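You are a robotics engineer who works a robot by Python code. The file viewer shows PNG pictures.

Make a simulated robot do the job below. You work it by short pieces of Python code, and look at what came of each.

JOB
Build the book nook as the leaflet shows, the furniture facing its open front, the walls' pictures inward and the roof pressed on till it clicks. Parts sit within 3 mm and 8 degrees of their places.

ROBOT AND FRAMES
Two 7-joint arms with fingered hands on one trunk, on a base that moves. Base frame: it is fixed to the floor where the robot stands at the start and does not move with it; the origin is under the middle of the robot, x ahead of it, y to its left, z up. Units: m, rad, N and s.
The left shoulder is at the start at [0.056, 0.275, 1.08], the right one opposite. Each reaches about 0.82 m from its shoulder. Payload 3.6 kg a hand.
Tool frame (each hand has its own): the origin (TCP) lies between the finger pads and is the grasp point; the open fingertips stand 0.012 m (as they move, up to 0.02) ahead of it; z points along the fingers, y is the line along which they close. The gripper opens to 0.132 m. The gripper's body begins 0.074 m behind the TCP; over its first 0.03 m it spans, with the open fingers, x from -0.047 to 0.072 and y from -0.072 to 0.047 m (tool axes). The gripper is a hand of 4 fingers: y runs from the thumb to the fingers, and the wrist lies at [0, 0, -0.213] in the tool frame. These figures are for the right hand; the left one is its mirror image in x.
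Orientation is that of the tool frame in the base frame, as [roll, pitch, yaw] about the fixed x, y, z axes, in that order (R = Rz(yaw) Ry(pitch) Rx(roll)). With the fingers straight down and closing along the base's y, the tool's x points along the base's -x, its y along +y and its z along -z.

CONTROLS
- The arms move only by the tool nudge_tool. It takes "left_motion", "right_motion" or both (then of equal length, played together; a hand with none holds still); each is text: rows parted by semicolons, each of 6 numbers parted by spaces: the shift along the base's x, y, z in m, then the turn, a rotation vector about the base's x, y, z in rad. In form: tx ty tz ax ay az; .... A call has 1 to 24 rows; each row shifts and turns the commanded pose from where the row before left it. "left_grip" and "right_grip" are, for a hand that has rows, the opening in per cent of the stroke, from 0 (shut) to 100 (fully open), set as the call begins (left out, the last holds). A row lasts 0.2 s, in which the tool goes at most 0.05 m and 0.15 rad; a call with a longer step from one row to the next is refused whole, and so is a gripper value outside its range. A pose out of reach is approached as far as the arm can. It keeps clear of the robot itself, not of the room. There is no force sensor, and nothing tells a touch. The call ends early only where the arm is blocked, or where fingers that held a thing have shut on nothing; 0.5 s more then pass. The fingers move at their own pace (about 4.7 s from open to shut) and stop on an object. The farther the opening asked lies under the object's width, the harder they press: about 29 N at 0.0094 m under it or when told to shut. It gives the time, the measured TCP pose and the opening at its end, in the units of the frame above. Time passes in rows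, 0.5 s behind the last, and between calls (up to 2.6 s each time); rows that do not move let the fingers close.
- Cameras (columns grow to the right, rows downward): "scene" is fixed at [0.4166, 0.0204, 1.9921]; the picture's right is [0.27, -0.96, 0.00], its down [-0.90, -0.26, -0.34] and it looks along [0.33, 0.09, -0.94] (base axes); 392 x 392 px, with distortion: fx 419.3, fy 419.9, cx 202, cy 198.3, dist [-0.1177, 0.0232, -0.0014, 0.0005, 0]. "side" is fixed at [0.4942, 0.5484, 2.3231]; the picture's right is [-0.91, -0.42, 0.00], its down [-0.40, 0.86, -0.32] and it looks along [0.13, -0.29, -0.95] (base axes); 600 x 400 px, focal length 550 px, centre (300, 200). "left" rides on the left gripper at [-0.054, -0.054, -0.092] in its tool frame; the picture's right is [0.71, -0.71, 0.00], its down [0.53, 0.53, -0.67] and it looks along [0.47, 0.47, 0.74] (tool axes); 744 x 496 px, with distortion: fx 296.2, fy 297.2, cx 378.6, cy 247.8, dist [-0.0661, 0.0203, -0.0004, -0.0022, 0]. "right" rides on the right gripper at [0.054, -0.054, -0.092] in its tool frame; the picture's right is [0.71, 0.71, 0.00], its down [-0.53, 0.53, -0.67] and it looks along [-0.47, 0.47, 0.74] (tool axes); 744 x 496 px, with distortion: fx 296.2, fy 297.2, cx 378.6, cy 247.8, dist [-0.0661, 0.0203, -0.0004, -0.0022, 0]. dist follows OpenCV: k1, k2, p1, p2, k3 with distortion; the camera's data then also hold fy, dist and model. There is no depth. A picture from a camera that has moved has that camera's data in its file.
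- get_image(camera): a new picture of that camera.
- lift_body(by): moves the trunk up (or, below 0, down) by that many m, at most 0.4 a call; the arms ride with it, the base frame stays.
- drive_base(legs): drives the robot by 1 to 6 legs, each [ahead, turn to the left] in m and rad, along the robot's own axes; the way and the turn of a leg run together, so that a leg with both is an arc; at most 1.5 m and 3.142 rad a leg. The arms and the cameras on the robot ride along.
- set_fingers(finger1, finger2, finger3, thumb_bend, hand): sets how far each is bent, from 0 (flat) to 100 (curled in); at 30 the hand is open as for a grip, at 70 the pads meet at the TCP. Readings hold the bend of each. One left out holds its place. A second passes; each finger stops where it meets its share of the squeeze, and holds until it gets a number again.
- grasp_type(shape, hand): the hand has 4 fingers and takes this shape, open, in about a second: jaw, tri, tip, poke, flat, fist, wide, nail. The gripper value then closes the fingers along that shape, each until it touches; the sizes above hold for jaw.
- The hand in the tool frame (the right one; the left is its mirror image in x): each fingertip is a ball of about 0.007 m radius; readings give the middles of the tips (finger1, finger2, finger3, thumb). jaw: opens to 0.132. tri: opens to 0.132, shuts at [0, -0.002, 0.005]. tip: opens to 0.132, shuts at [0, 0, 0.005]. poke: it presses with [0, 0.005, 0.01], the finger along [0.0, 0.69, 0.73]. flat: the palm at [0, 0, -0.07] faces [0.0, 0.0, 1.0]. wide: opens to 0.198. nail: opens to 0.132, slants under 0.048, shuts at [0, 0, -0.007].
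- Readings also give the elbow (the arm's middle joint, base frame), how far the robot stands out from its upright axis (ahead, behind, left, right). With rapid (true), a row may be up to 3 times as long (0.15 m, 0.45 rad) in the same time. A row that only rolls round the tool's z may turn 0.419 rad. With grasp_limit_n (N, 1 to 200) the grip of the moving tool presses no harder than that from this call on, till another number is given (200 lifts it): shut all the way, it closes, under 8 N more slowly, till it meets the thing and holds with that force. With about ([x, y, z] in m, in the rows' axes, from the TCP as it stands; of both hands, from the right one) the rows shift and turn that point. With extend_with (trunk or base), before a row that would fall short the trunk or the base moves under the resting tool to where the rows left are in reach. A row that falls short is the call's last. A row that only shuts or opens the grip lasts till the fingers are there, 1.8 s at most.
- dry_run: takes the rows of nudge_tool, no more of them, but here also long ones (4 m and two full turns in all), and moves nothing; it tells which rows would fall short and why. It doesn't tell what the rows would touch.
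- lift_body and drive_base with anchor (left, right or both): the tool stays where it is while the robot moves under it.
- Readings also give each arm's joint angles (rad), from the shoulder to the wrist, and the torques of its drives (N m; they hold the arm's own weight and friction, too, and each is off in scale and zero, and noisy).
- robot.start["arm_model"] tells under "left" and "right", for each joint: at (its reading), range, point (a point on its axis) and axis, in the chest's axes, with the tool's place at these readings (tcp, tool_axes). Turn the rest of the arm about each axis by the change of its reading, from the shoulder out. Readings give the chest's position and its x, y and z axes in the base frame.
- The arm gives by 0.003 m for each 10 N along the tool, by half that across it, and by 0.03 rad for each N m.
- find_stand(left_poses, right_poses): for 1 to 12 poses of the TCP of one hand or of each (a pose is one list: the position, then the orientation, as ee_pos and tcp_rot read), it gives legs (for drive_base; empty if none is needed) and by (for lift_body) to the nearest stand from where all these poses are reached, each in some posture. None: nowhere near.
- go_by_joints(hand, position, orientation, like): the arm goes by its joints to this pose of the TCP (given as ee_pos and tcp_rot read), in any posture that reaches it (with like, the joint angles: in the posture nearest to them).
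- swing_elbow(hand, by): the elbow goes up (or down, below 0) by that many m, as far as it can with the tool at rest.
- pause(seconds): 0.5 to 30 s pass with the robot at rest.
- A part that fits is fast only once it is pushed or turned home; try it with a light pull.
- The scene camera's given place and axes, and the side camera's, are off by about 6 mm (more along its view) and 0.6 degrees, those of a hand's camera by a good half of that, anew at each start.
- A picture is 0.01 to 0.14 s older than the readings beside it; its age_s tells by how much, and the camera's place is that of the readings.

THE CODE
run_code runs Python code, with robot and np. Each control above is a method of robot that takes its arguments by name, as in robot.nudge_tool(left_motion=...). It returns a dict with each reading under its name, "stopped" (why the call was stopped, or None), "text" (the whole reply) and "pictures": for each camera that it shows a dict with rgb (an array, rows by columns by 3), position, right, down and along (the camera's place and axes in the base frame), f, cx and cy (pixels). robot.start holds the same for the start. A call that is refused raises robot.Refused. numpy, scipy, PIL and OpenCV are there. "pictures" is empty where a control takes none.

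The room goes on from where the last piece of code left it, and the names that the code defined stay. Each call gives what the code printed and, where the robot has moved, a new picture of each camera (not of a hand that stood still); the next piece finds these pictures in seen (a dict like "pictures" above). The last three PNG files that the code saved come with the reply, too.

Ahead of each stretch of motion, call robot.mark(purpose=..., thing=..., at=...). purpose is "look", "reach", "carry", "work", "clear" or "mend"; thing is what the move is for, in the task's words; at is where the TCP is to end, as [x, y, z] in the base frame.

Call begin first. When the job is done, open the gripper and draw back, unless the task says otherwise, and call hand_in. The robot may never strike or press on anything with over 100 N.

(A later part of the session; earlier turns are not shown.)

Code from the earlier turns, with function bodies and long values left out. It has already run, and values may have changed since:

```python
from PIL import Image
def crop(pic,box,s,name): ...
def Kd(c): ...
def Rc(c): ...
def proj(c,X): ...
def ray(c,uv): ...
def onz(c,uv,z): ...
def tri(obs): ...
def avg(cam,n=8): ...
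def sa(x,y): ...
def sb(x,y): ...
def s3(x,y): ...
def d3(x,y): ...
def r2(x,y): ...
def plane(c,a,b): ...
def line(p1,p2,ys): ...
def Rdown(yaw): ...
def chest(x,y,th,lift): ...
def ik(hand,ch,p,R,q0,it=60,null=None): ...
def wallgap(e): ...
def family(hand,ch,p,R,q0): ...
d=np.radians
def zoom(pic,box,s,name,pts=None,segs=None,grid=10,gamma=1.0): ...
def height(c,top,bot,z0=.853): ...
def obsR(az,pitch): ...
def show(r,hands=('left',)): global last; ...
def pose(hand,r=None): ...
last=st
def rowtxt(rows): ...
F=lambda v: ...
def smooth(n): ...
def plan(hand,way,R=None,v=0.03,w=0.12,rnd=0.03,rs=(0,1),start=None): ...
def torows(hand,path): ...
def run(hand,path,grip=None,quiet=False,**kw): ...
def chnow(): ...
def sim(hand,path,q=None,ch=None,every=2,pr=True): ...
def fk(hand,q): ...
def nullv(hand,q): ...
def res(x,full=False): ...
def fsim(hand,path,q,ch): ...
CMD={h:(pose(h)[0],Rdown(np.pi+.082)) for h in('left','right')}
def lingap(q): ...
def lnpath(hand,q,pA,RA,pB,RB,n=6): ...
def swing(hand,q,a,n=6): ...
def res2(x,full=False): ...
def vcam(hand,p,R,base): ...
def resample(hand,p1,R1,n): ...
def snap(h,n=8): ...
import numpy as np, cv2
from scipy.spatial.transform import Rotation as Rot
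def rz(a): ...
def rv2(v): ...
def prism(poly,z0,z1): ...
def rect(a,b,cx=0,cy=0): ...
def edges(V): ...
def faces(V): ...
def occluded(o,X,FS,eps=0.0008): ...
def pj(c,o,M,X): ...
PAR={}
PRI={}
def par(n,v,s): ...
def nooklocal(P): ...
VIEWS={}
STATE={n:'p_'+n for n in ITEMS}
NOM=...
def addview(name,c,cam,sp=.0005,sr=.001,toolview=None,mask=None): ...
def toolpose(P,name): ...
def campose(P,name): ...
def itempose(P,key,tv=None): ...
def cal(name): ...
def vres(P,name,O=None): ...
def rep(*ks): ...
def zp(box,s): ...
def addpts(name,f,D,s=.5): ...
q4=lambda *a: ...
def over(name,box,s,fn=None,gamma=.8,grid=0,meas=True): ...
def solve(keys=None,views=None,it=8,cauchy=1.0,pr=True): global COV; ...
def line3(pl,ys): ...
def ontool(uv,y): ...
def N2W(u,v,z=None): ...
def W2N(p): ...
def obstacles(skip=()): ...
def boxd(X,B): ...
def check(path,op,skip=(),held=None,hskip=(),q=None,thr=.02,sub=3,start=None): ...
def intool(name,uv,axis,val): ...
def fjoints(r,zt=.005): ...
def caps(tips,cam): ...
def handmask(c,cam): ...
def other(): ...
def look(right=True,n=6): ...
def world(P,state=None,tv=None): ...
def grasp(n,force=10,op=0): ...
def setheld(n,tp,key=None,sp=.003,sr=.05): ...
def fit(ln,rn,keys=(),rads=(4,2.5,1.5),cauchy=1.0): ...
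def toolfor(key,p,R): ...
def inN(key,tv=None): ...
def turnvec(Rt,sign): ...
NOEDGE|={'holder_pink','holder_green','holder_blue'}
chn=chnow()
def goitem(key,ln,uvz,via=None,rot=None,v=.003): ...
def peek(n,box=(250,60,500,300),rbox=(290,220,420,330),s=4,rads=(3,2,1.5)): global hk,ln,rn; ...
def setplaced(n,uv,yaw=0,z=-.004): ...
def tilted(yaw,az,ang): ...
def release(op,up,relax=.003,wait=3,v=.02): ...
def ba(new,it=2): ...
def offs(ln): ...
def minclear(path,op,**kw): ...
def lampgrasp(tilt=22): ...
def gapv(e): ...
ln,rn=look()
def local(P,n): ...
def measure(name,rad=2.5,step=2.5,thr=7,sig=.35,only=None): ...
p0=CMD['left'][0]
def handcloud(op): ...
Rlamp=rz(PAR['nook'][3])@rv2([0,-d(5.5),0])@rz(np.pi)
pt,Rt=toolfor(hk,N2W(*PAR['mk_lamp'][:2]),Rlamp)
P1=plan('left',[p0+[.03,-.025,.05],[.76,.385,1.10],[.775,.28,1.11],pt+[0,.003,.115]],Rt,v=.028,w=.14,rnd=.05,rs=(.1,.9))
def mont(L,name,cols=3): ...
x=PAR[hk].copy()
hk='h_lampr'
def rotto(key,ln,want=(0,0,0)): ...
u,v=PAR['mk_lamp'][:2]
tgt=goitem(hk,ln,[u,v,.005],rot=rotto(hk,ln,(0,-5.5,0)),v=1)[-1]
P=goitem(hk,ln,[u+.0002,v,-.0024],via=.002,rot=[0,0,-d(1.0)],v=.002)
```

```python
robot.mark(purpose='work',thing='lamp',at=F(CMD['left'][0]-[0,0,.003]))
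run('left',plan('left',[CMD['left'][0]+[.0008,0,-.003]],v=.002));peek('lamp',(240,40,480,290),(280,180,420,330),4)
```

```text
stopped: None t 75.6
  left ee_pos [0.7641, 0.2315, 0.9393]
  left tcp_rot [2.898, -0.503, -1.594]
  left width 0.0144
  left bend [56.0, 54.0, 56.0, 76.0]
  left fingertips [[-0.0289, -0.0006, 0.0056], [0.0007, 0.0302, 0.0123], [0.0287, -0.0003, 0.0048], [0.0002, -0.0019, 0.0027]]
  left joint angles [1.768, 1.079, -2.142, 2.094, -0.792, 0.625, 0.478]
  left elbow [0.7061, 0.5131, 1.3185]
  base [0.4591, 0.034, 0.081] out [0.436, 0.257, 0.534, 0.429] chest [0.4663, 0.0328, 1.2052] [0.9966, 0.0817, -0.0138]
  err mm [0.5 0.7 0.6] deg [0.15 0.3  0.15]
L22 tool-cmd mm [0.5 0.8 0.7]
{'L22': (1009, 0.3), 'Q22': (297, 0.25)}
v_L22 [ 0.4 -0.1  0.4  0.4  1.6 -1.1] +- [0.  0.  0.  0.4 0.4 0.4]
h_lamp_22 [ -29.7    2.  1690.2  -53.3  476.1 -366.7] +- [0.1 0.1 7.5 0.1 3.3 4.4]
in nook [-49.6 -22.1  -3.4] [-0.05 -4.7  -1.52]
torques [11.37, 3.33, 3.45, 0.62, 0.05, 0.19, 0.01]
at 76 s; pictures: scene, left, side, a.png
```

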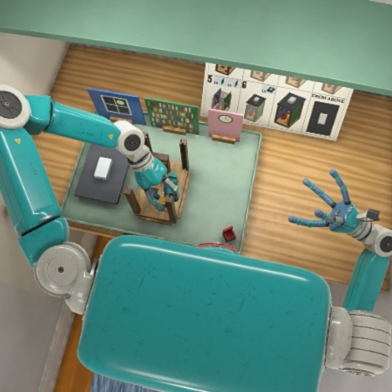

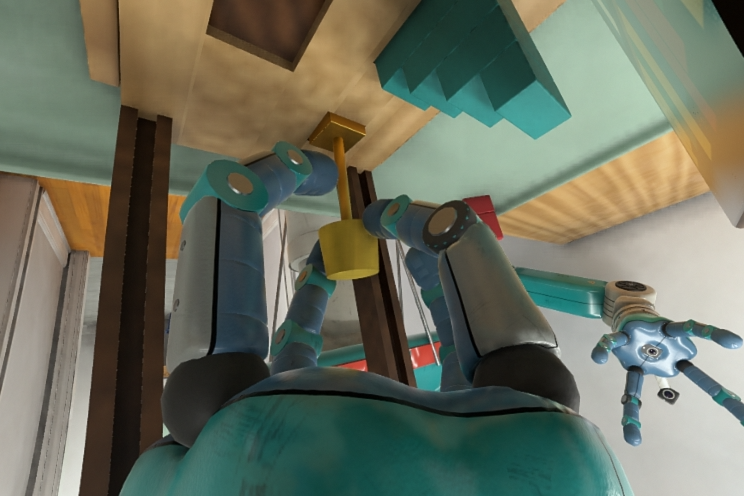

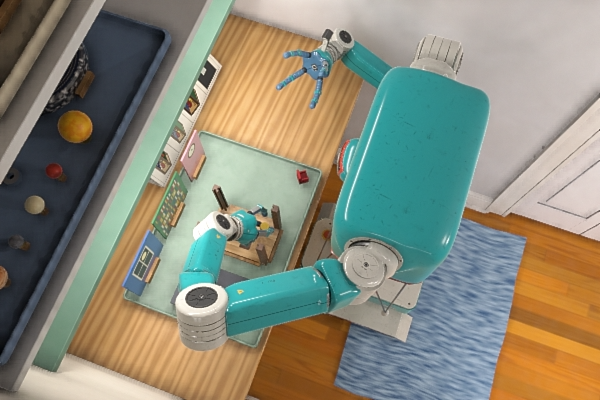

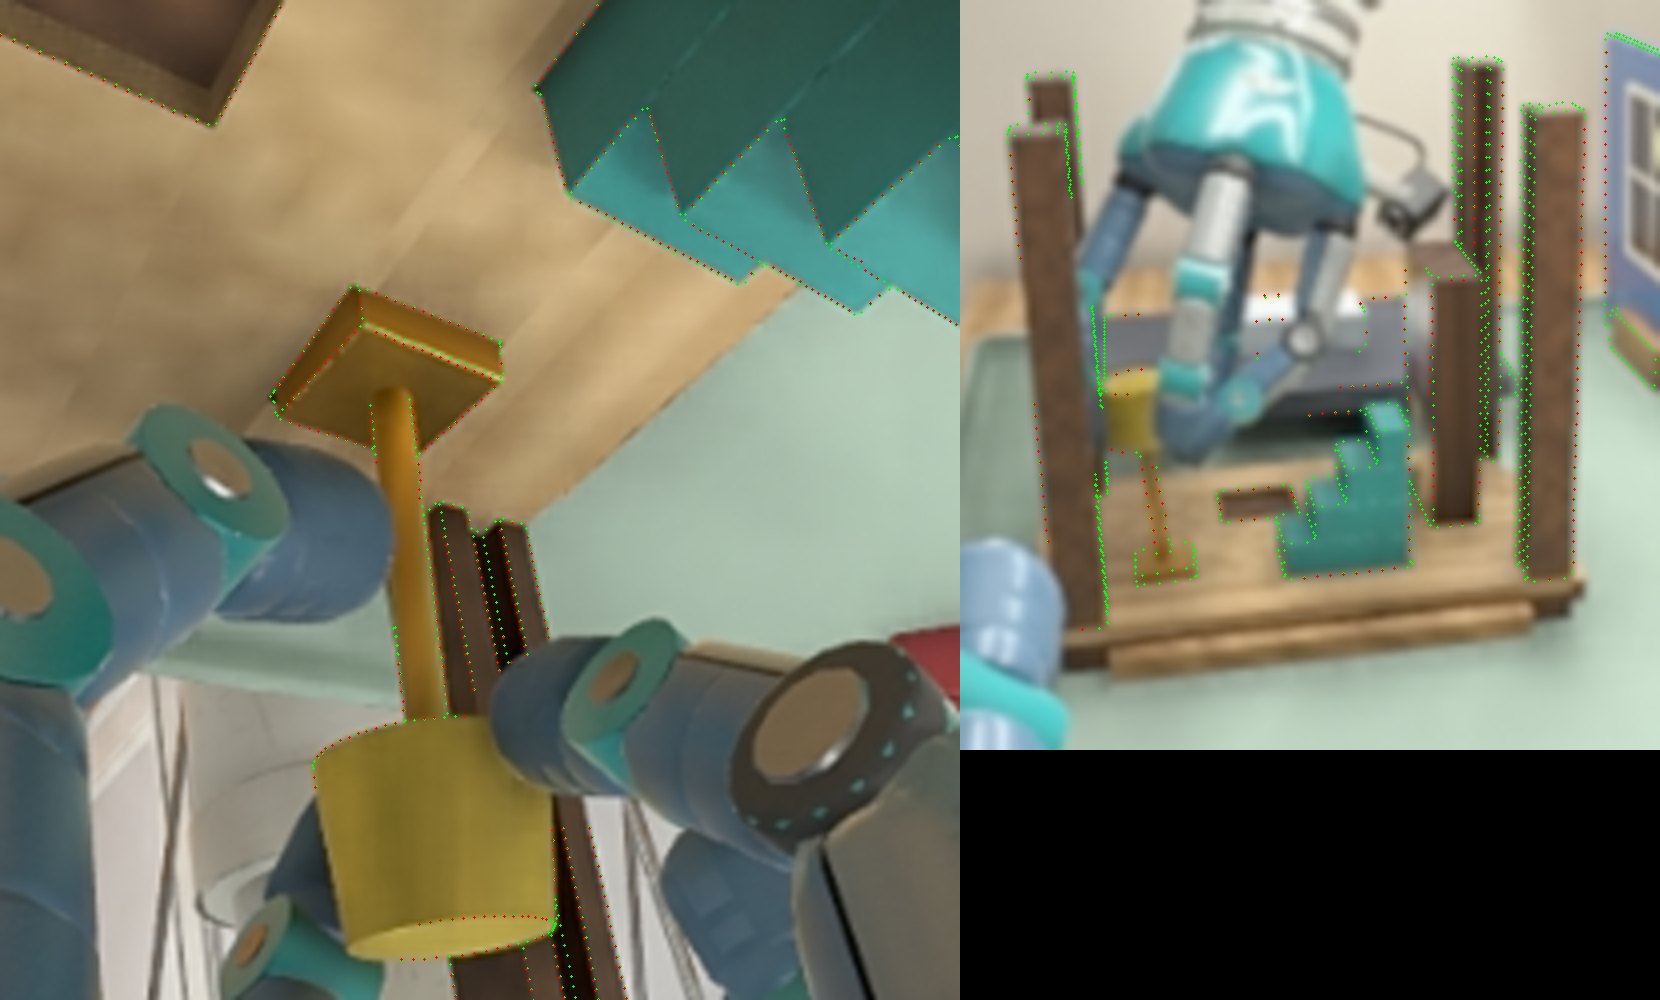

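```python
robot.mark(purpose='clear',thing='lamp',at=F(CMD['left'][0]+[0,0,.12]))
r=robot.set_fingers(finger2=50,thumb_bend=64,hand='left');show(r)
setplaced('lamp',PAR['mk_lamp'][:2]);ln,rn=look();fit(ln,rn,['n_lamp'],(6,4,2,1.5))
pl,Rl=itempose(PAR,'n_lamp');p,R=toolpose(PAR,ln);print('tips in lamp frame',((np.array(last['left_fingertips'])@R.T+p-pl)@Rl*1e3).round(1))
mont([over(ln,(240,40,480,290),4),over(rn,(280,180,420,330),6)],'a.png',2)
mont([over('L3',(555,290,645,380),7,grid=10),over('L9',(305,305,365,365),10,grid=10),over('L1',(462,50,517,102),10,grid=10),over('L5',(0,190,115,295),6,grid=10),over('L4',(150,140,215,205),9,grid=10),over('L19',(415,95,480,160),9,grid=10)],'b.png',3)
```

```text
stopped: None t 76.9
  left ee_pos [0.7639, 0.232, 0.9401]
  left tcp_rot [2.898, -0.503, -1.594]
  left width 0.0186
  left bend [56.0, 49.0, 56.0, 64.0]
  left fingertips [[-0.0289, -0.0006, 0.0056], [0.0002, 0.0392, 0.008], [0.0287, -0.0003, 0.0048], [0.0012, -0.0178, 0.0046]]
  left joint angles [1.768, 1.08, -2.143, 2.096, -0.792, 0.623, 0.478]
  left elbow [0.7061, 0.5131, 1.3185]
  base [0.4591, 0.034, 0.081] out [0.436, 0.257, 0.535, 0.429] chest [0.4663, 0.0329, 1.2051] [0.9966, 0.0817, -0.0139]
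L23 tool-cmd mm [-0.1  1.3  0.8]
{'L23': (1052, 0.32), 'Q23': (288, 0.28)}
v_L23 [ 0.4 -0.   0.3 -0.1  2.7 -0.8] +- [0.  0.  0.  0.4 0.4 0.4]
n_lamp [-49.8 -22.  -31.7  -4.1   1.   -0.2] +- [0.1 0.1 7.3 0.1 1.6 1.8]
tips in lamp frame [[ 11.3  21.6  41.8]
 [-29.3   2.4  62.3]
 [  7.7 -28.4  70.4]
 [ 26.2  -7.5  53.5]]
at 77 s; pictures: scene, left, side, a.png, b.png
```

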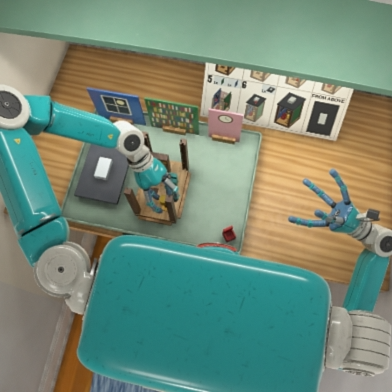

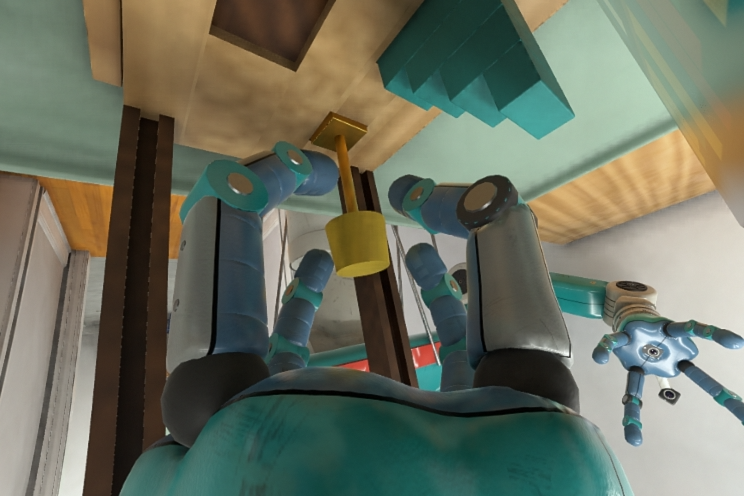

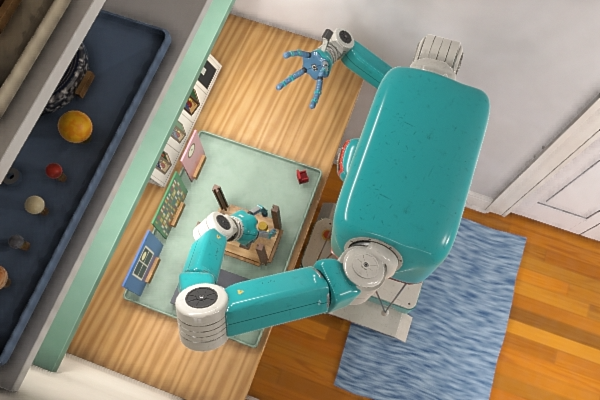

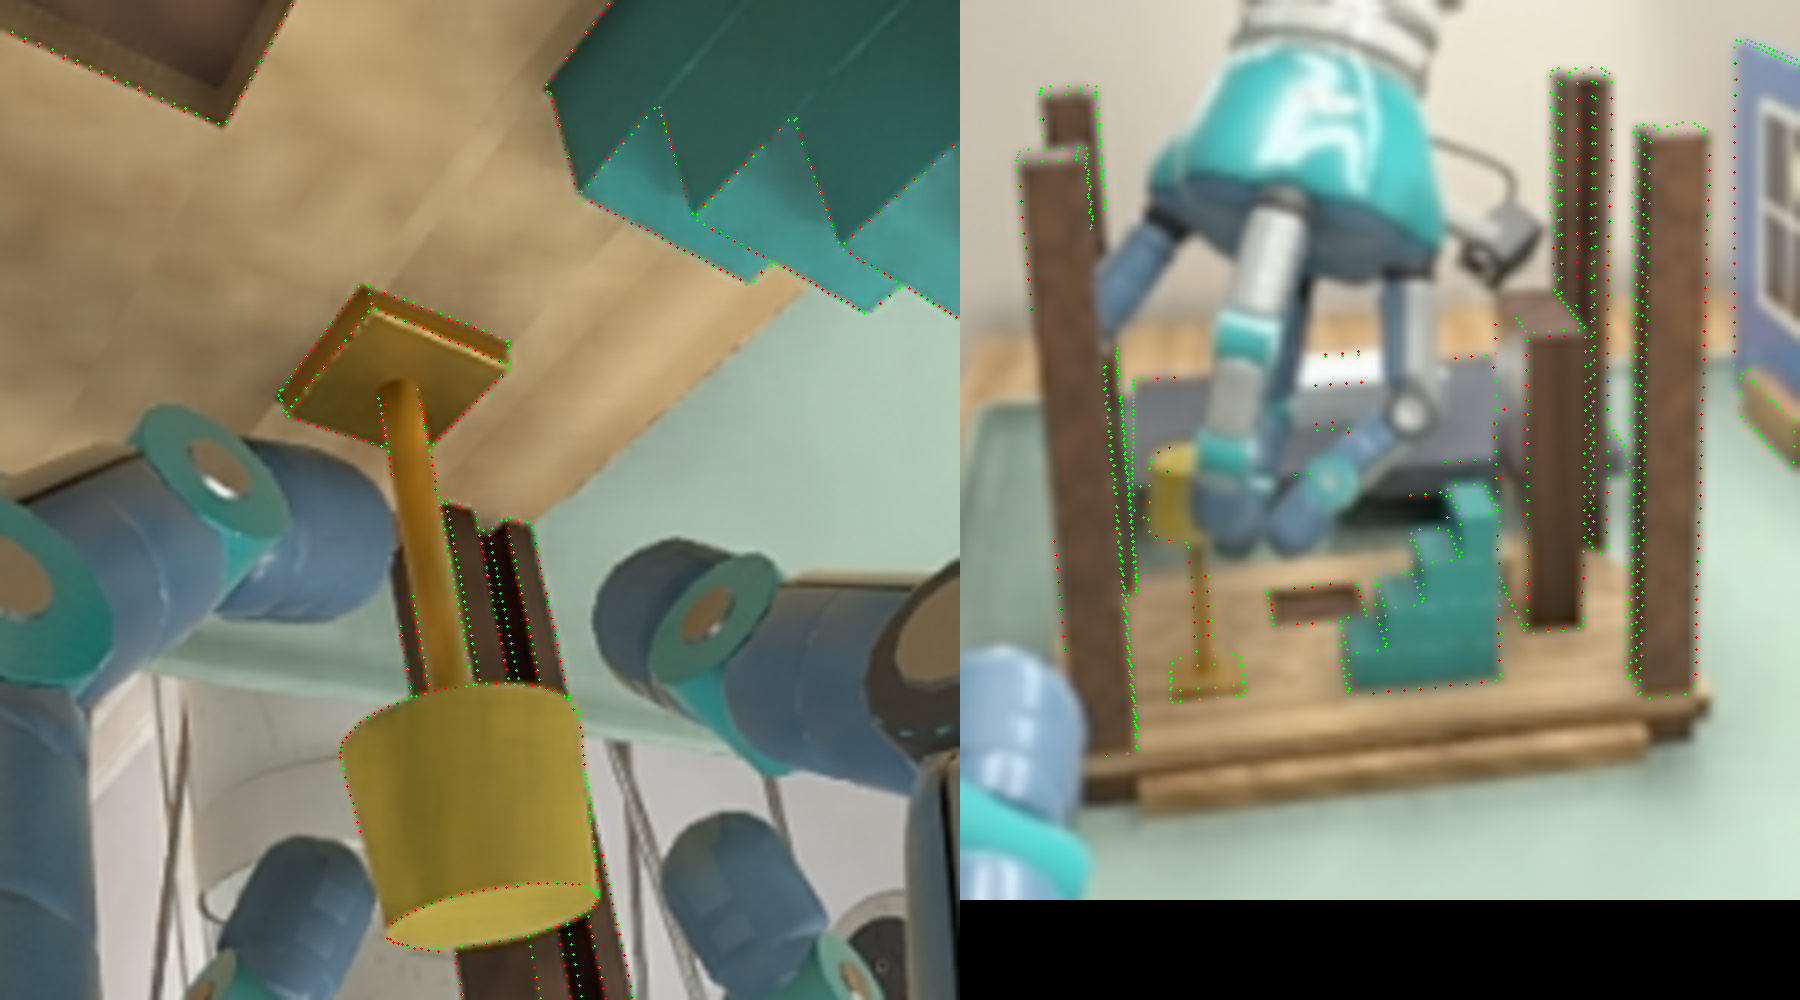

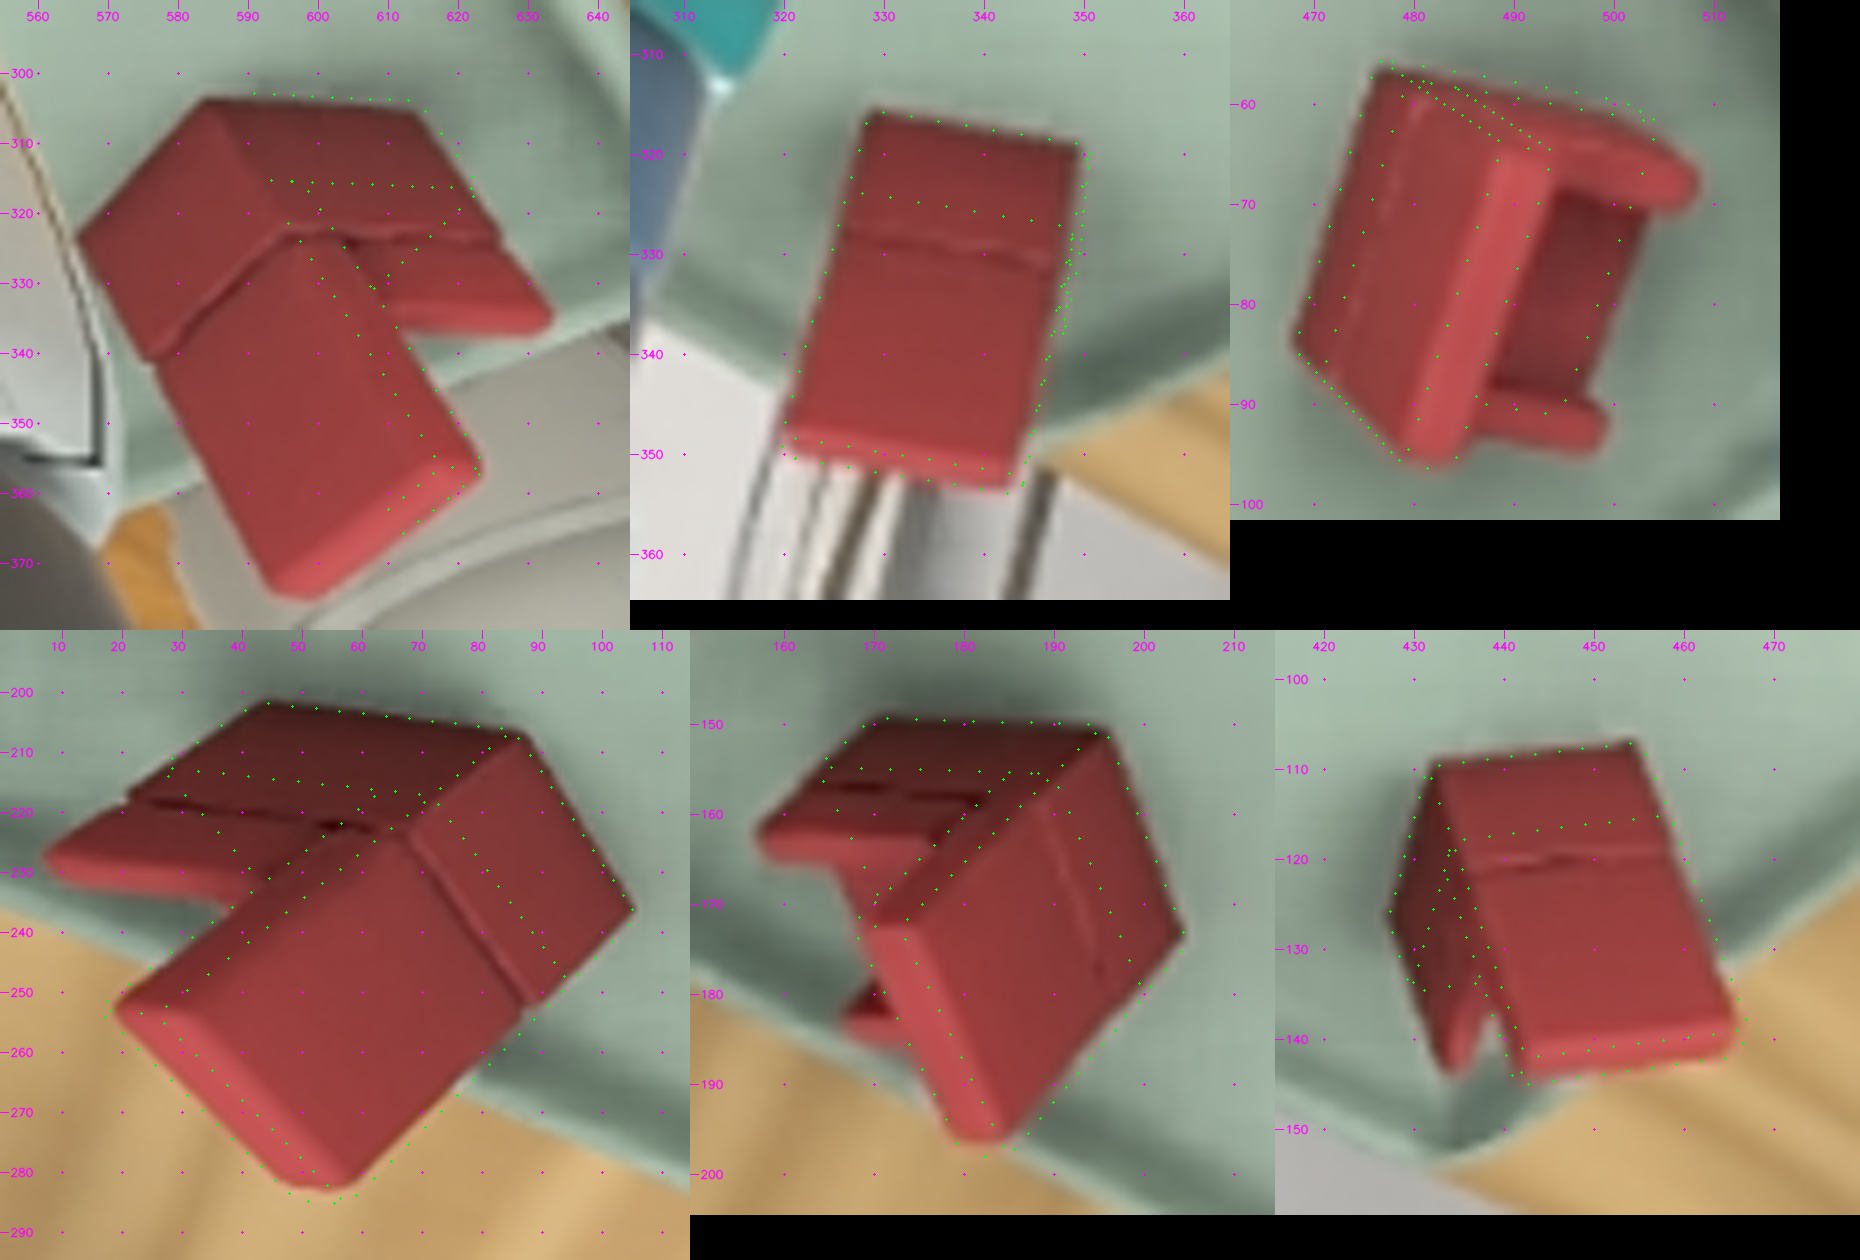

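```python
par('d_chair2',[.018,.029,.005,.0005],.002)
_l3=local
def local(P,n):
    if n=='chair':
        a,b,h,t=P['d_chair'];hs,ha,ta,ins=P['d_chair2']
        return {'chair':prism(rect(a,b),0,hs),'chairback':prism(rect(t,b-2*ins,a/2-t/2-ins),hs,h),'chairarm1':prism(rect(a-t-2*ins,ta,-t/2,b/2-ta/2-ins),hs,ha),'chairarm2':prism(rect(a-t-2*ins,ta,-t/2,-b/2+ta/2+ins),hs,ha)}
    return _l3(P,n)
par('d_chair',[.028,.028,.046,.007],.002);NOEDGE-={'chair','chairback'}
for n in VIEWS: VIEWS[n]['pts']=[p for p in VIEWS[n]['pts'] if not p[0].startswith('chair')]
ba(['L1','L3','L4','L5','L8','L9','L19','L23']);rep('p_chair','d_chair','d_chair2','nook','post','n_lamp','n_case','n_stairs','cam_left')
mont([over('L3',(555,290,645,380),6),over('L1',(462,50,517,102),10),over('L5',(0,190,115,295),5)],'b.png',3)
pch,Rch=itempose(PAR,'p_chair');Rg=Rdown(PAR['p_chair'][2]+np.pi);gch=pch+[0,0,.0185];hov=gch+[0,0,.05]
p0=CMD['left'][0];Rn=rz(PAR['nook'][3])
A=plan('left',[p0+Rn@[-.002,.004,.012],p0+Rn@[-.003,.005,.06],p0+Rn@[-.002,.005,.125]],v=.02,rnd=.01)
q1=check(A,'now')
B=plan('left',[[.77,.14,1.075],[hov[0],hov[1],1.0],hov],Rg,v=.03,w=.12,rnd=.05,rs=(0,.7),start=A[-1]);q2=check(B,.06,q=q1,start=A[-1],thr=.03)
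sim('left',B,q=q1,every=3)
sv=dict(STATE);setheld('chair',(gch,Rg))
pt,Rt=toolfor('h_chair',N2W(*PAR['mk_chair'][:2])-[0,0,.004],Rn)
s0=(pt+[0,0,.15],Rt);check(plan('left',[pt],start=s0),.035,held=('chair','h_chair'),hskip=('floor','table'),q=q1,start=s0)
STATE.update(sv)
print('right tips',np.array(last['right_fingertips'])@pose('right')[1].T+pose('right')[0],'left cam at pick',gch+Rg@[-.07,-.07,-.105])
```

```text
{'S0': (346, 0.24), 'D0': (387, 0.21), 'L0': (97, 0.26), 'L1': (951, 0.16), 'R6': (600, 0.26), 'L2': (1093, 0.19), 'L3': (791, 0.22), 'L4': (1702, 0.09), 'Q4': (471, 0.25), 'L5': (1698, 0.09), 'L8': (2252, 0.06), 'L9': (1482, 0.13), 'L11': (1837, 0.12), 'L15': (1988, 0.08), 'L16': (309, 0.26), 'L19': (819, 0.15), 'L23': (1051, 0.15)}
p_chair [726.   42.9 718.4   0.    0.    0. ] +- [0.2 0.3 2.9 0.  0.  0. ]
d_chair [27.2 27.4 45.1  5.7] +- [0.1 0.1 0.1 0.1]
d_chair2 [18.4 30.   3.9  0.3] +- [0.6 0.1 0.2 0. ]
nook [801.2 258.7 883.1  79.2] +- [0.2 0.2 0.4 0.8]
post [ 77.8  50.9  16.   16.  160.1] +- [0.1 0.1 0.  0.  0.2]
n_lamp [-49.4 -21.8 -32.7  -4.4   0.3  -1.4] +- [0.2 0.2 8.5 0.2 2.2 2.6]
n_case [55.9 14.3 -2.1 -4.2  6.8  1.6] +- [0.1 0.2 2.  0.2 1.9 1.2]
n_stairs [ 11.6 -27.3   2.2  -4.7  -1.1  -0.1] +- [0.  0.1 1.1 0.1 1.3 1.1]
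cam_left [ 2.2  1.  -1.2  2.3  1.  -5.1] +- [0.1 0.2 0.4 0.3 0.3 0.8]
8 rows; q end [ 2.03  1.27 -2.06  2.16 -0.65  0.9   0.54] max|q| [2.03 1.27 2.14 2.17 0.79 0.9  0.54] elbow [0.649 0.534 1.374]
    [('finger', 'lampshade', 2.6, 1), ('camera', 'BL', 3.0, 0), ('camera', 'case', 7.0, 0), ('body', 'FL', 11.3, 2), ('finger', 'lampstem', 12.3, 0), ('finger', 'FR', 15.6, 3), ('finger', 'stairs3', 16.6, 0), ('finger', 'FL', 17.1, 2)]
13 rows; q end [ 2.27  0.15 -2.06  2.   -1.15  0.54  0.93] max|q| [2.32 1.23 2.06 2.16 1.15 0.89 0.93] elbow [0.733 0.204 1.389]
    [('finger', 'FR', 17.9, 1), ('finger', 'chairback', 22.6, 12)]
0 [0.762 0.226 1.065] [ 2.04  1.23 -2.05  2.16 -0.66  0.89  0.55] el [0.657 0.524 1.379] gap 0.095 wr [0.814 0.319 1.249]
3 [0.766 0.158 1.069] [ 2.15  0.93 -1.98  2.12 -0.75  0.86  0.61] el [0.702 0.443 1.412] gap 0.179 wr [0.809 0.214 1.27 ]
6 [0.749 0.094 1.039] [ 2.25  0.6  -1.96  2.1  -0.92  0.77  0.7 ] el [0.724 0.336 1.43 ] gap 0.288 wr [0.768 0.113 1.251]
9 [0.728 0.046 0.99 ] [ 2.31  0.29 -1.97  2.05 -1.05  0.67  0.83] el [0.724 0.238 1.419] gap 0.386 wr [0.728 0.046 1.202]
12 [0.726 0.043 0.936] [ 2.27  0.15 -2.06  2.   -1.15  0.54  0.93] el [0.733 0.204 1.389] gap 0.420 wr [0.726 0.043 1.149]
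7 rows; q end [ 1.74  0.97 -2.1   2.2  -1.72  0.85 -0.05] max|q| [2.03 1.18 2.1  2.28 1.72 1.07 0.28] elbow [0.729 0.489 1.304]
    [('finger', 'floor', 2.0, 6), ('finger', 'case', 3.5, 6), ('finger', 'stairs0', 3.7, 6), ('finger', 'stairs1', 7.3, 6), ('camera', 'BR', 8.9, 4), ('finger', 'FL', 11.3, 2), ('body', 'FL', 12.4, 4), ('finger', 'lampshade', 13.4, 5), ('body', 'case', 15.0, 6), ('finger', 'stairs2', 16.6, 6), ('camera', 'case', 17.0, 6), ('finger', 'table', 17.7, 6), ('body', 'lampshade', 18.9, 6)]
right tips [[ 0.8545 -0.1443  1.1402]
 [ 0.8603 -0.1054  1.0461]
 [ 0.7585 -0.0904  1.0465]
 [ 0.7533 -0.1314  1.1407]] left cam at pick [0.8248 0.0363 0.9909]
at 77 s; pictures: b.png
```

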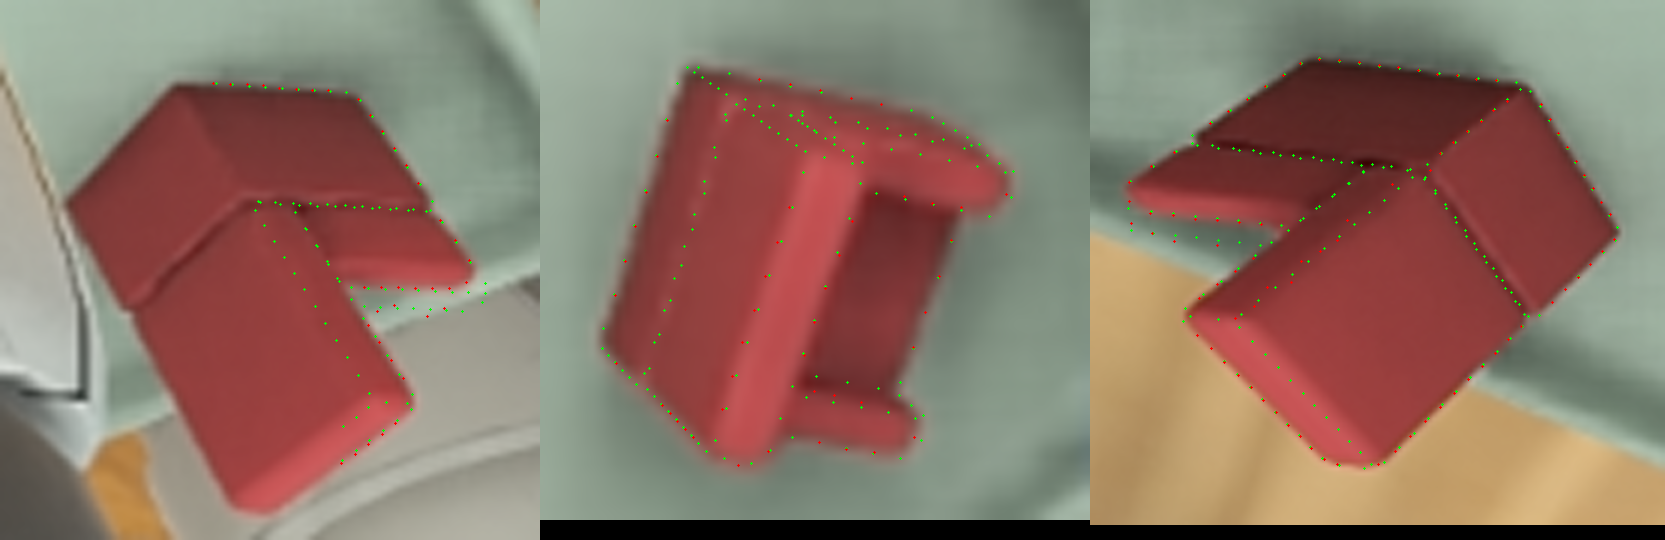

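```python
NOEDGE|={'chairarm1','chairarm2','chairback'};PAR['d_chair2'][1]=.028;PRI['d_chair2'][0][1]=.028
robot.mark(purpose='clear',thing='lamp',at=F(A[-1][0]))
run('left',A)
ln,rn=look();fit(ln,rn,['n_lamp'],(3,2,1.5))
robot.mark(purpose='reach',thing='armchair',at=F(gch))
print([round(float(gapv(chn[0]@fk('left',q)[2][3]+chn[1])),3) for q in swing('left',np.array(last['left_joint angles']),1.2)])
r=robot.swing_elbow(hand='left',by=-0.11);show(r)
if minclear(B,.06,thr=.03)>8:
    run('left',B,grip=32);ln,rn=look();fit(ln,rn,[],(3,2,1.5));ba([ln]);rep('p_chair','d_chair','v_'+ln)
    over(ln,(240,40,500,290),4,'a.png');
```

```text
stopped: None t 78.9
  left ee_pos [0.7617, 0.2364, 1.0647]
  left tcp_rot [2.898, -0.503, -1.594]
  left width 0.0186
  left bend [56.0, 50.0, 56.0, 64.0]
  left fingertips [[-0.0289, -0.0006, 0.0056], [0.0002, 0.0402, 0.0048], [0.0287, -0.0003, 0.0048], [0.0012, -0.0178, 0.0046]]
  left joint angles [2.035, 1.269, -2.058, 2.161, -0.639, 0.904, 0.541]
  left elbow [0.6482, 0.5347, 1.3746]
  base [0.4591, 0.034, 0.081] out [0.435, 0.257, 0.559, 0.429] chest [0.4663, 0.0329, 1.2053] [0.9966, 0.0816, -0.0138]
  err mm [0.5 0.7 1. ] deg [0.15 0.3  0.15]
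L24 tool-cmd mm [0.7 0.9 1. ]
{'L24': (701, 0.1), 'Q24': (357, 0.28)}
v_L24 [ 0.3  0.5  0.2  0.8  0.3 -0.2] +- [0.1 0.  0.1 0.4 0.7 0.7]
n_lamp [-50.1 -21.9 -19.1  -4.2   3.3   5.7] +- [ 0.3  0.4 24.9  0.2  6.7  5. ]
[0.074, 0.066, 0.058, 0.053, 0.048, 0.045]
stopped: None t 80.4
  left ee_pos [0.7618, 0.2366, 1.0643]
  left tcp_rot [2.898, -0.503, -1.594]
  left width 0.0186
  left bend [56.0, 50.0, 56.0, 64.0]
  left fingertips [[-0.0289, -0.0006, 0.0056], [0.0002, 0.0402, 0.0048], [0.0287, -0.0003, 0.0048], [0.0012, -0.0178, 0.0046]]
  left joint angles [1.405, 1.306, -1.271, 2.166, -0.951, 1.194, 0.867]
  left elbow [0.6533, 0.5743, 1.2704]
  base [0.4591, 0.034, 0.081] out [0.434, 0.258, 0.589, 0.429] chest [0.4663, 0.0331, 1.2053] [0.9966, 0.0816, -0.0139]
13 rows; q end [ 1.67  0.32 -1.6   2.01 -1.63  1.24  1.08] max|q| [1.77 1.27 1.6  2.17 1.63 1.32 1.08] elbow [0.796 0.307 1.245]
    [('finger', 'FR', 17.9, 1), ('finger', 'chairback', 22.6, 12)]
stopped: None t 83.4
  left ee_pos [0.7264, 0.0414, 0.9347]
  left tcp_rot [3.133, 0.002, -2.424]
  left width 0.0417
  left bend [57.0, 57.0, 57.0, 57.0]
  left fingertips [[-0.0278, 0.0006, 0.0063], [0.0004, 0.0285, 0.0051], [0.0284, -0.0002, 0.0056], [0.001, -0.0283, 0.0049]]
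  left joint angles [1.66, 0.316, -1.585, 2.007, -1.63, 1.26, 1.079]
  left elbow [0.7961, 0.3076, 1.2404]
  base [0.4591, 0.034, 0.081] out [0.42, 0.257, 0.344, 0.429] chest [0.4663, 0.0328, 1.2054] [0.9966, 0.0816, -0.0138]
  err mm [ 0.4 -1.5 -1.2] deg [ 0.45  0.24 -0.05]
L25 tool-cmd mm [ 0.6 -0.1 -1.4]
{'L25': (273, 0.12), 'Q25': (214, 0.24)}
v_L25 [-0.6  0.5  1.7  0.1  0.5 -1.3] +- [0.1 0.1 0.1 0.8 0.8 0.5]
{'S0': (346, 0.25), 'D0': (387, 0.22), 'L0': (97, 0.29), 'L1': (951, 0.17), 'R6': (600, 0.27), 'L2': (1093, 0.19), 'L3': (791, 0.21), 'L4': (1702, 0.09), 'Q4': (471, 0.25), 'L5': (1698, 0.09), 'L8': (2252, 0.06), 'L9': (1482, 0.13), 'L11': (1837, 0.12), 'L15': (1988, 0.08), 'L16': (309, 0.26), 'L19': (819, 0.15), 'L23': (1051, 0.15), 'L25': (270, 0.12)}
p_chair [726.1  42.9 717.8   0.    0.    0. ] +- [0.2 0.2 2.4 0.  0.  0. ]
d_chair [27.2 27.4 45.   5.8] +- [0.1 0.1 0.1 0.1]
v_L25 [-0.6  0.4  1.3  0.4  0.1 -1.3] +- [0.2 0.2 0.2 0.9 0.8 0.6]
at 83 s; pictures: scene, left, side, a.png
```

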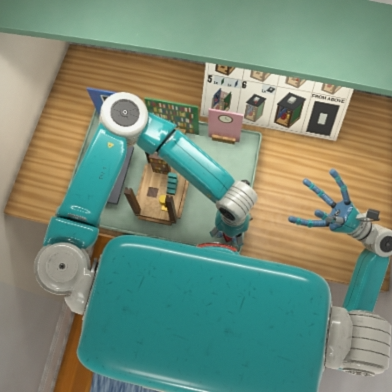

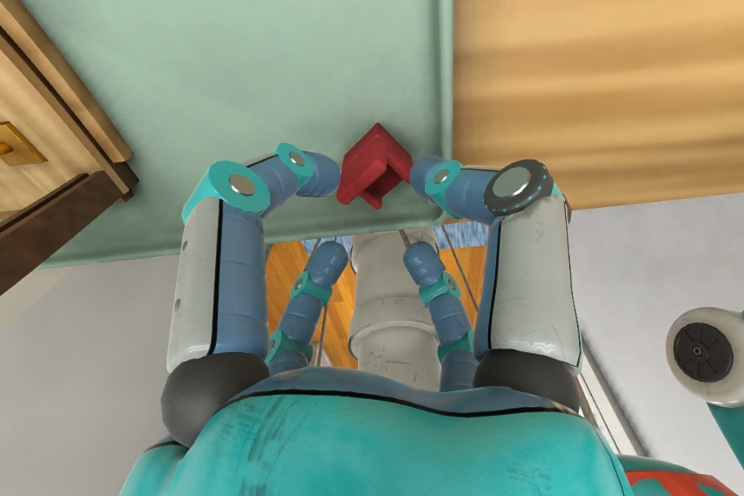

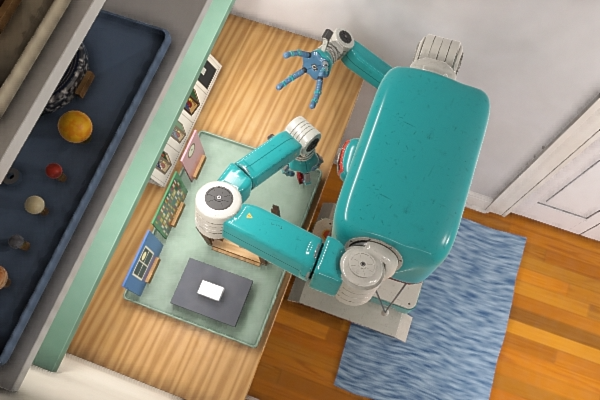

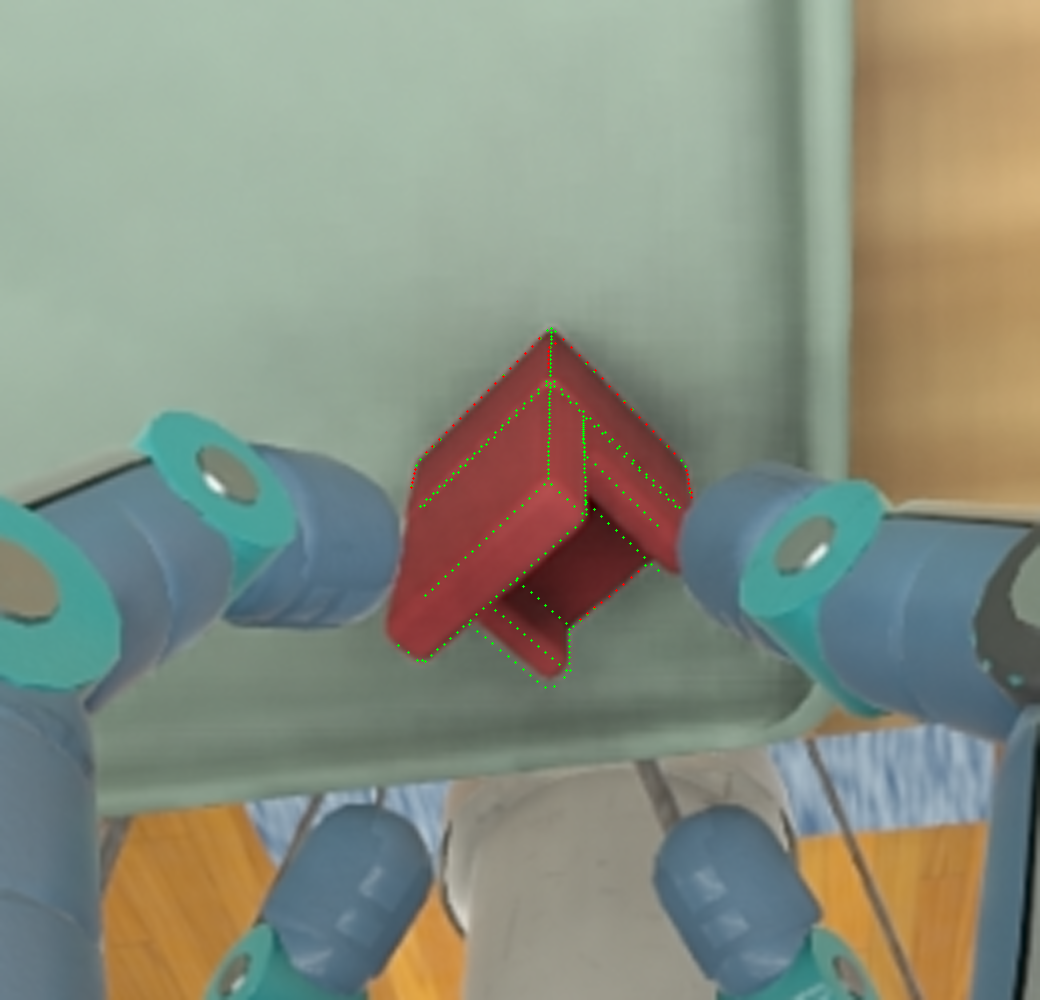

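```python
pch,Rch=itempose(PAR,'p_chair');Rg=Rdown(PAR['p_chair'][2]+np.pi);gch=pch+[0,0,.0182]
robot.mark(purpose='reach',thing='armchair',at=F(gch))
run('left',plan('left',[gch-[0,.0004,.0005]],Rg,v=.016));grasp('chair',10)
setheld('chair',(gch,Rg));ln,rn=look();fit(ln,rn,['h_chair'],(5,3,1.5));print(PRI['h_chair'][0]*1e3)
over(ln,(240,100,520,380),4,'a.png');
```

```text
stopped: None t 84.7
  left ee_pos [0.726, 0.0427, 0.8857]
  left tcp_rot [3.133, 0.002, -2.424]
  left width 0.0417
  left bend [57.0, 57.0, 57.0, 57.0]
  left fingertips [[-0.0278, 0.0006, 0.0063], [0.0004, 0.0285, 0.0051], [0.0284, -0.0002, 0.0056], [0.001, -0.0283, 0.0049]]
  left joint angles [1.587, 0.262, -1.688, 1.946, -1.735, 1.194, 1.084]
  left elbow [0.7981, 0.3007, 1.2143]
  base [0.4591, 0.034, 0.081] out [0.416, 0.256, 0.345, 0.429] chest [0.4665, 0.0339, 1.2064] [0.9966, 0.0816, -0.0136]
  err mm [-0.1  0.2  0.8] deg [ 0.45  0.24 -0.01]
stopped: None t 86.2
  left ee_pos [0.7262, 0.0428, 0.8861]
  left tcp_rot [3.135, 0.002, -2.424]
  left width 0.0238
  left bend [64.0, 63.0, 63.0, 63.0]
  left fingertips [[-0.0168, -0.0012, 0.0042], [-0.0003, 0.0186, 0.0046], [0.0189, -0.0006, 0.0048], [0.0006, -0.0178, 0.0053]]
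  left joint angles [1.587, 0.264, -1.688, 1.948, -1.735, 1.194, 1.086]
  left elbow [0.7981, 0.3007, 1.2143]
  base [0.4591, 0.034, 0.081] out [0.416, 0.255, 0.345, 0.429] chest [0.4665, 0.0339, 1.2064] [0.9966, 0.0816, -0.0136]
L26 tool-cmd mm [0.8 0.7 1.2]
{'L26': (66, 0.15), 'Q26': (262, 0.34)}
v_L26 [-0.1  0.   0.1  0.   0.   0.1] +- [0.2 0.4 0.3 1.  1.  1. ]
h_chair [    1.4    -2.  -3178.5   -21.5    15.6   -17.1] +- [ 0.4  0.4  5.9  0.6 26.4 31.7]
[   -0.         0.     -3141.5927   -18.2        0.         0.    ]
at 86 s; pictures: scene, left, side, a.png
```

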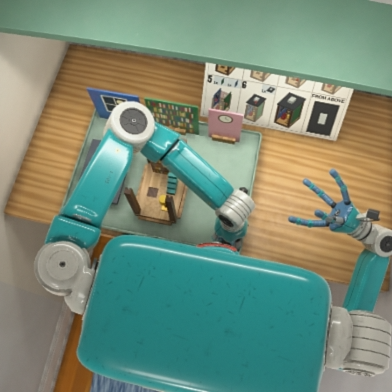

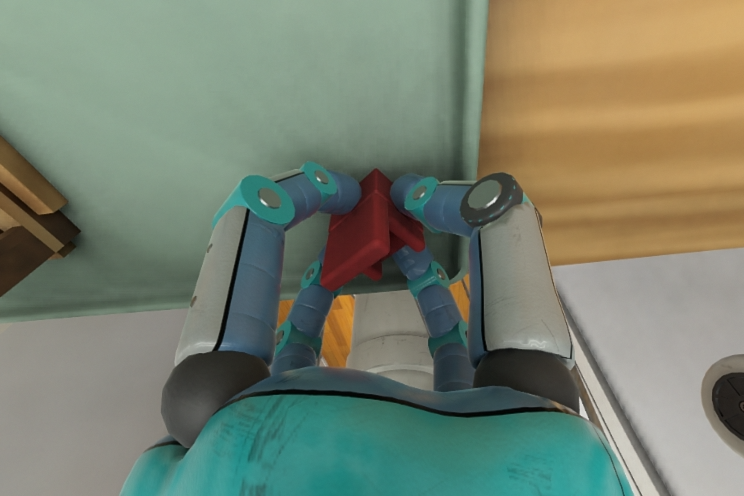

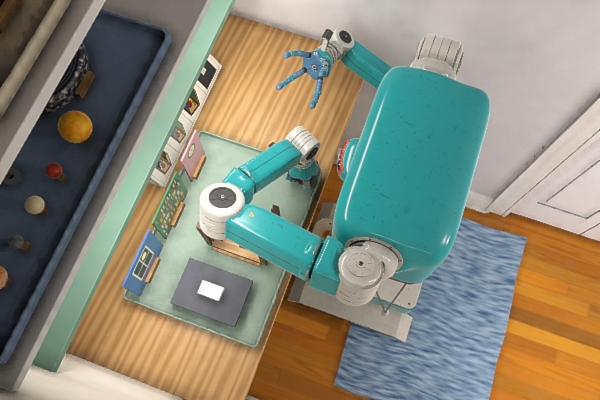

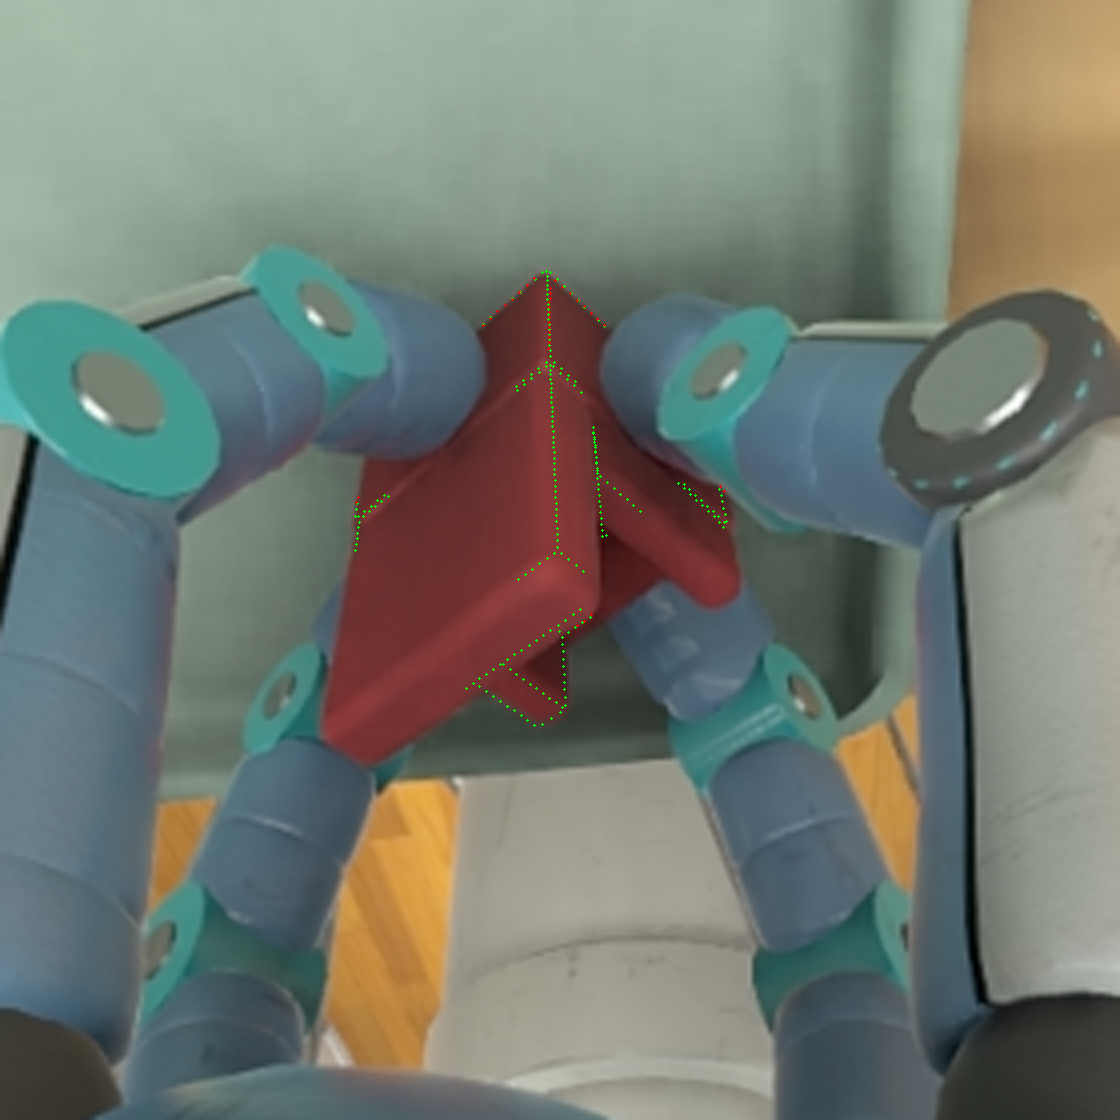

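```python
import inspect
def fingocc(name,X):
    v=VIEWS[name];c=v['c'];o,M=campose(PAR,name);occ=np.zeros(len(X),bool);S=[]
    if v['cam'] in NOM:
        p,R=toolpose(PAR,name);S+=[(p+R@a,p+R@b,r) for a,b,r in caps(c['tips'],v['cam'])]
    if 'other' in c:
        (p,R),tips,el=c['other'];A=np.array
        L=caps(tips,'left')+[(A([0,0,-.11]),A([0,0,-.213]),.047),(A([-.03,-.03,-.105]),A([-.061,-.061,-.104]),.018),(A([-.03,0,-.085]),A([.03,0,-.085]),.018),(A([0,-.03,-.085]),A([0,.03,-.085]),.018)]
        S+=[(p+R@a,p+R@b,r) for a,b,r in L]+[(p-.213*R[:,2],A(el),.055)]
    D=X-o;L=np.linalg.norm(D,axis=1);D=D/L[:,None]
    for a,b,r in S:
        for s in np.linspace(a,b,max(3,int(np.linalg.norm(a-b)/r*2.5))):
            t=D@(s-o);occ|=(np.sum((s-o)**2)-t*t<r*r)&(t<L+.002)&(t>0)
    return occ
def handmask(c,cam):
    m=np.zeros(c['rgb'].shape[:2],np.uint8)
    if cam in NOM: cv2.fillPoly(m,[np.array([(110,496),(150,420),(155,375),(260,340),(290,360),(460,365),(490,345),(600,380),(600,430),(660,496)],np.int32)],1)
    return m
_occl=occluded;_meas=measure
def measure(name,*a,**k):
    global occluded
    occluded=lambda o,X,FS:_occl(o,X,FS)|fingocc(name,X)
    try: _meas(name,*a,**k)
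    finally: occluded=_occl
zh=PAR['tray'][0]-toolpose(PAR,ln)[0][2];print(zh)
par('h_chair',[.0005,0,-np.pi,zh,0,0],np.array([.002,.002,.05,.0005,.015,.015]))
par('d_chair3',[0,0,0,0,0],.002)
_l4=local
def local(P,n):
    O=_l4(P,n)
    if n=='chair':
        e=P['d_chair3'];V=O['chairback'];V[4:,2]+=e[0];V[[1,2,5,6],0]+=e[1];V[[2,3,6,7],1]+=e[2]
        for k in('chairarm1','chairarm2'): O[k][4:,2]+=e[3];O[k][[1,2,5,6],0]+=e[4]
    return O
NOEDGE-={'chairback'}
fit(ln,rn,['h_chair','d_chair3'],(3,2,1.5))
over(ln,(300,150,450,310),7,'a.png');
```

```text
-0.018984518345738555
{'L26': (178, 0.2), 'Q26': (260, 0.33)}
v_L26 [-0.1  0.   0.1  0.   0.   0.1] +- [0.2 0.4 0.3 1.  1.  1. ]
h_chair [    0.7    -0.5 -3133.4   -18.3   -13.4     3. ] +- [0.1 0.1 3.5 0.2 7.3 6.3]
d_chair3 [-0.7 -1.3 -0.3  0.   0. ] +- [0.5 0.1 0.2 2.  2. ]
at 86 s; pictures: a.png
```

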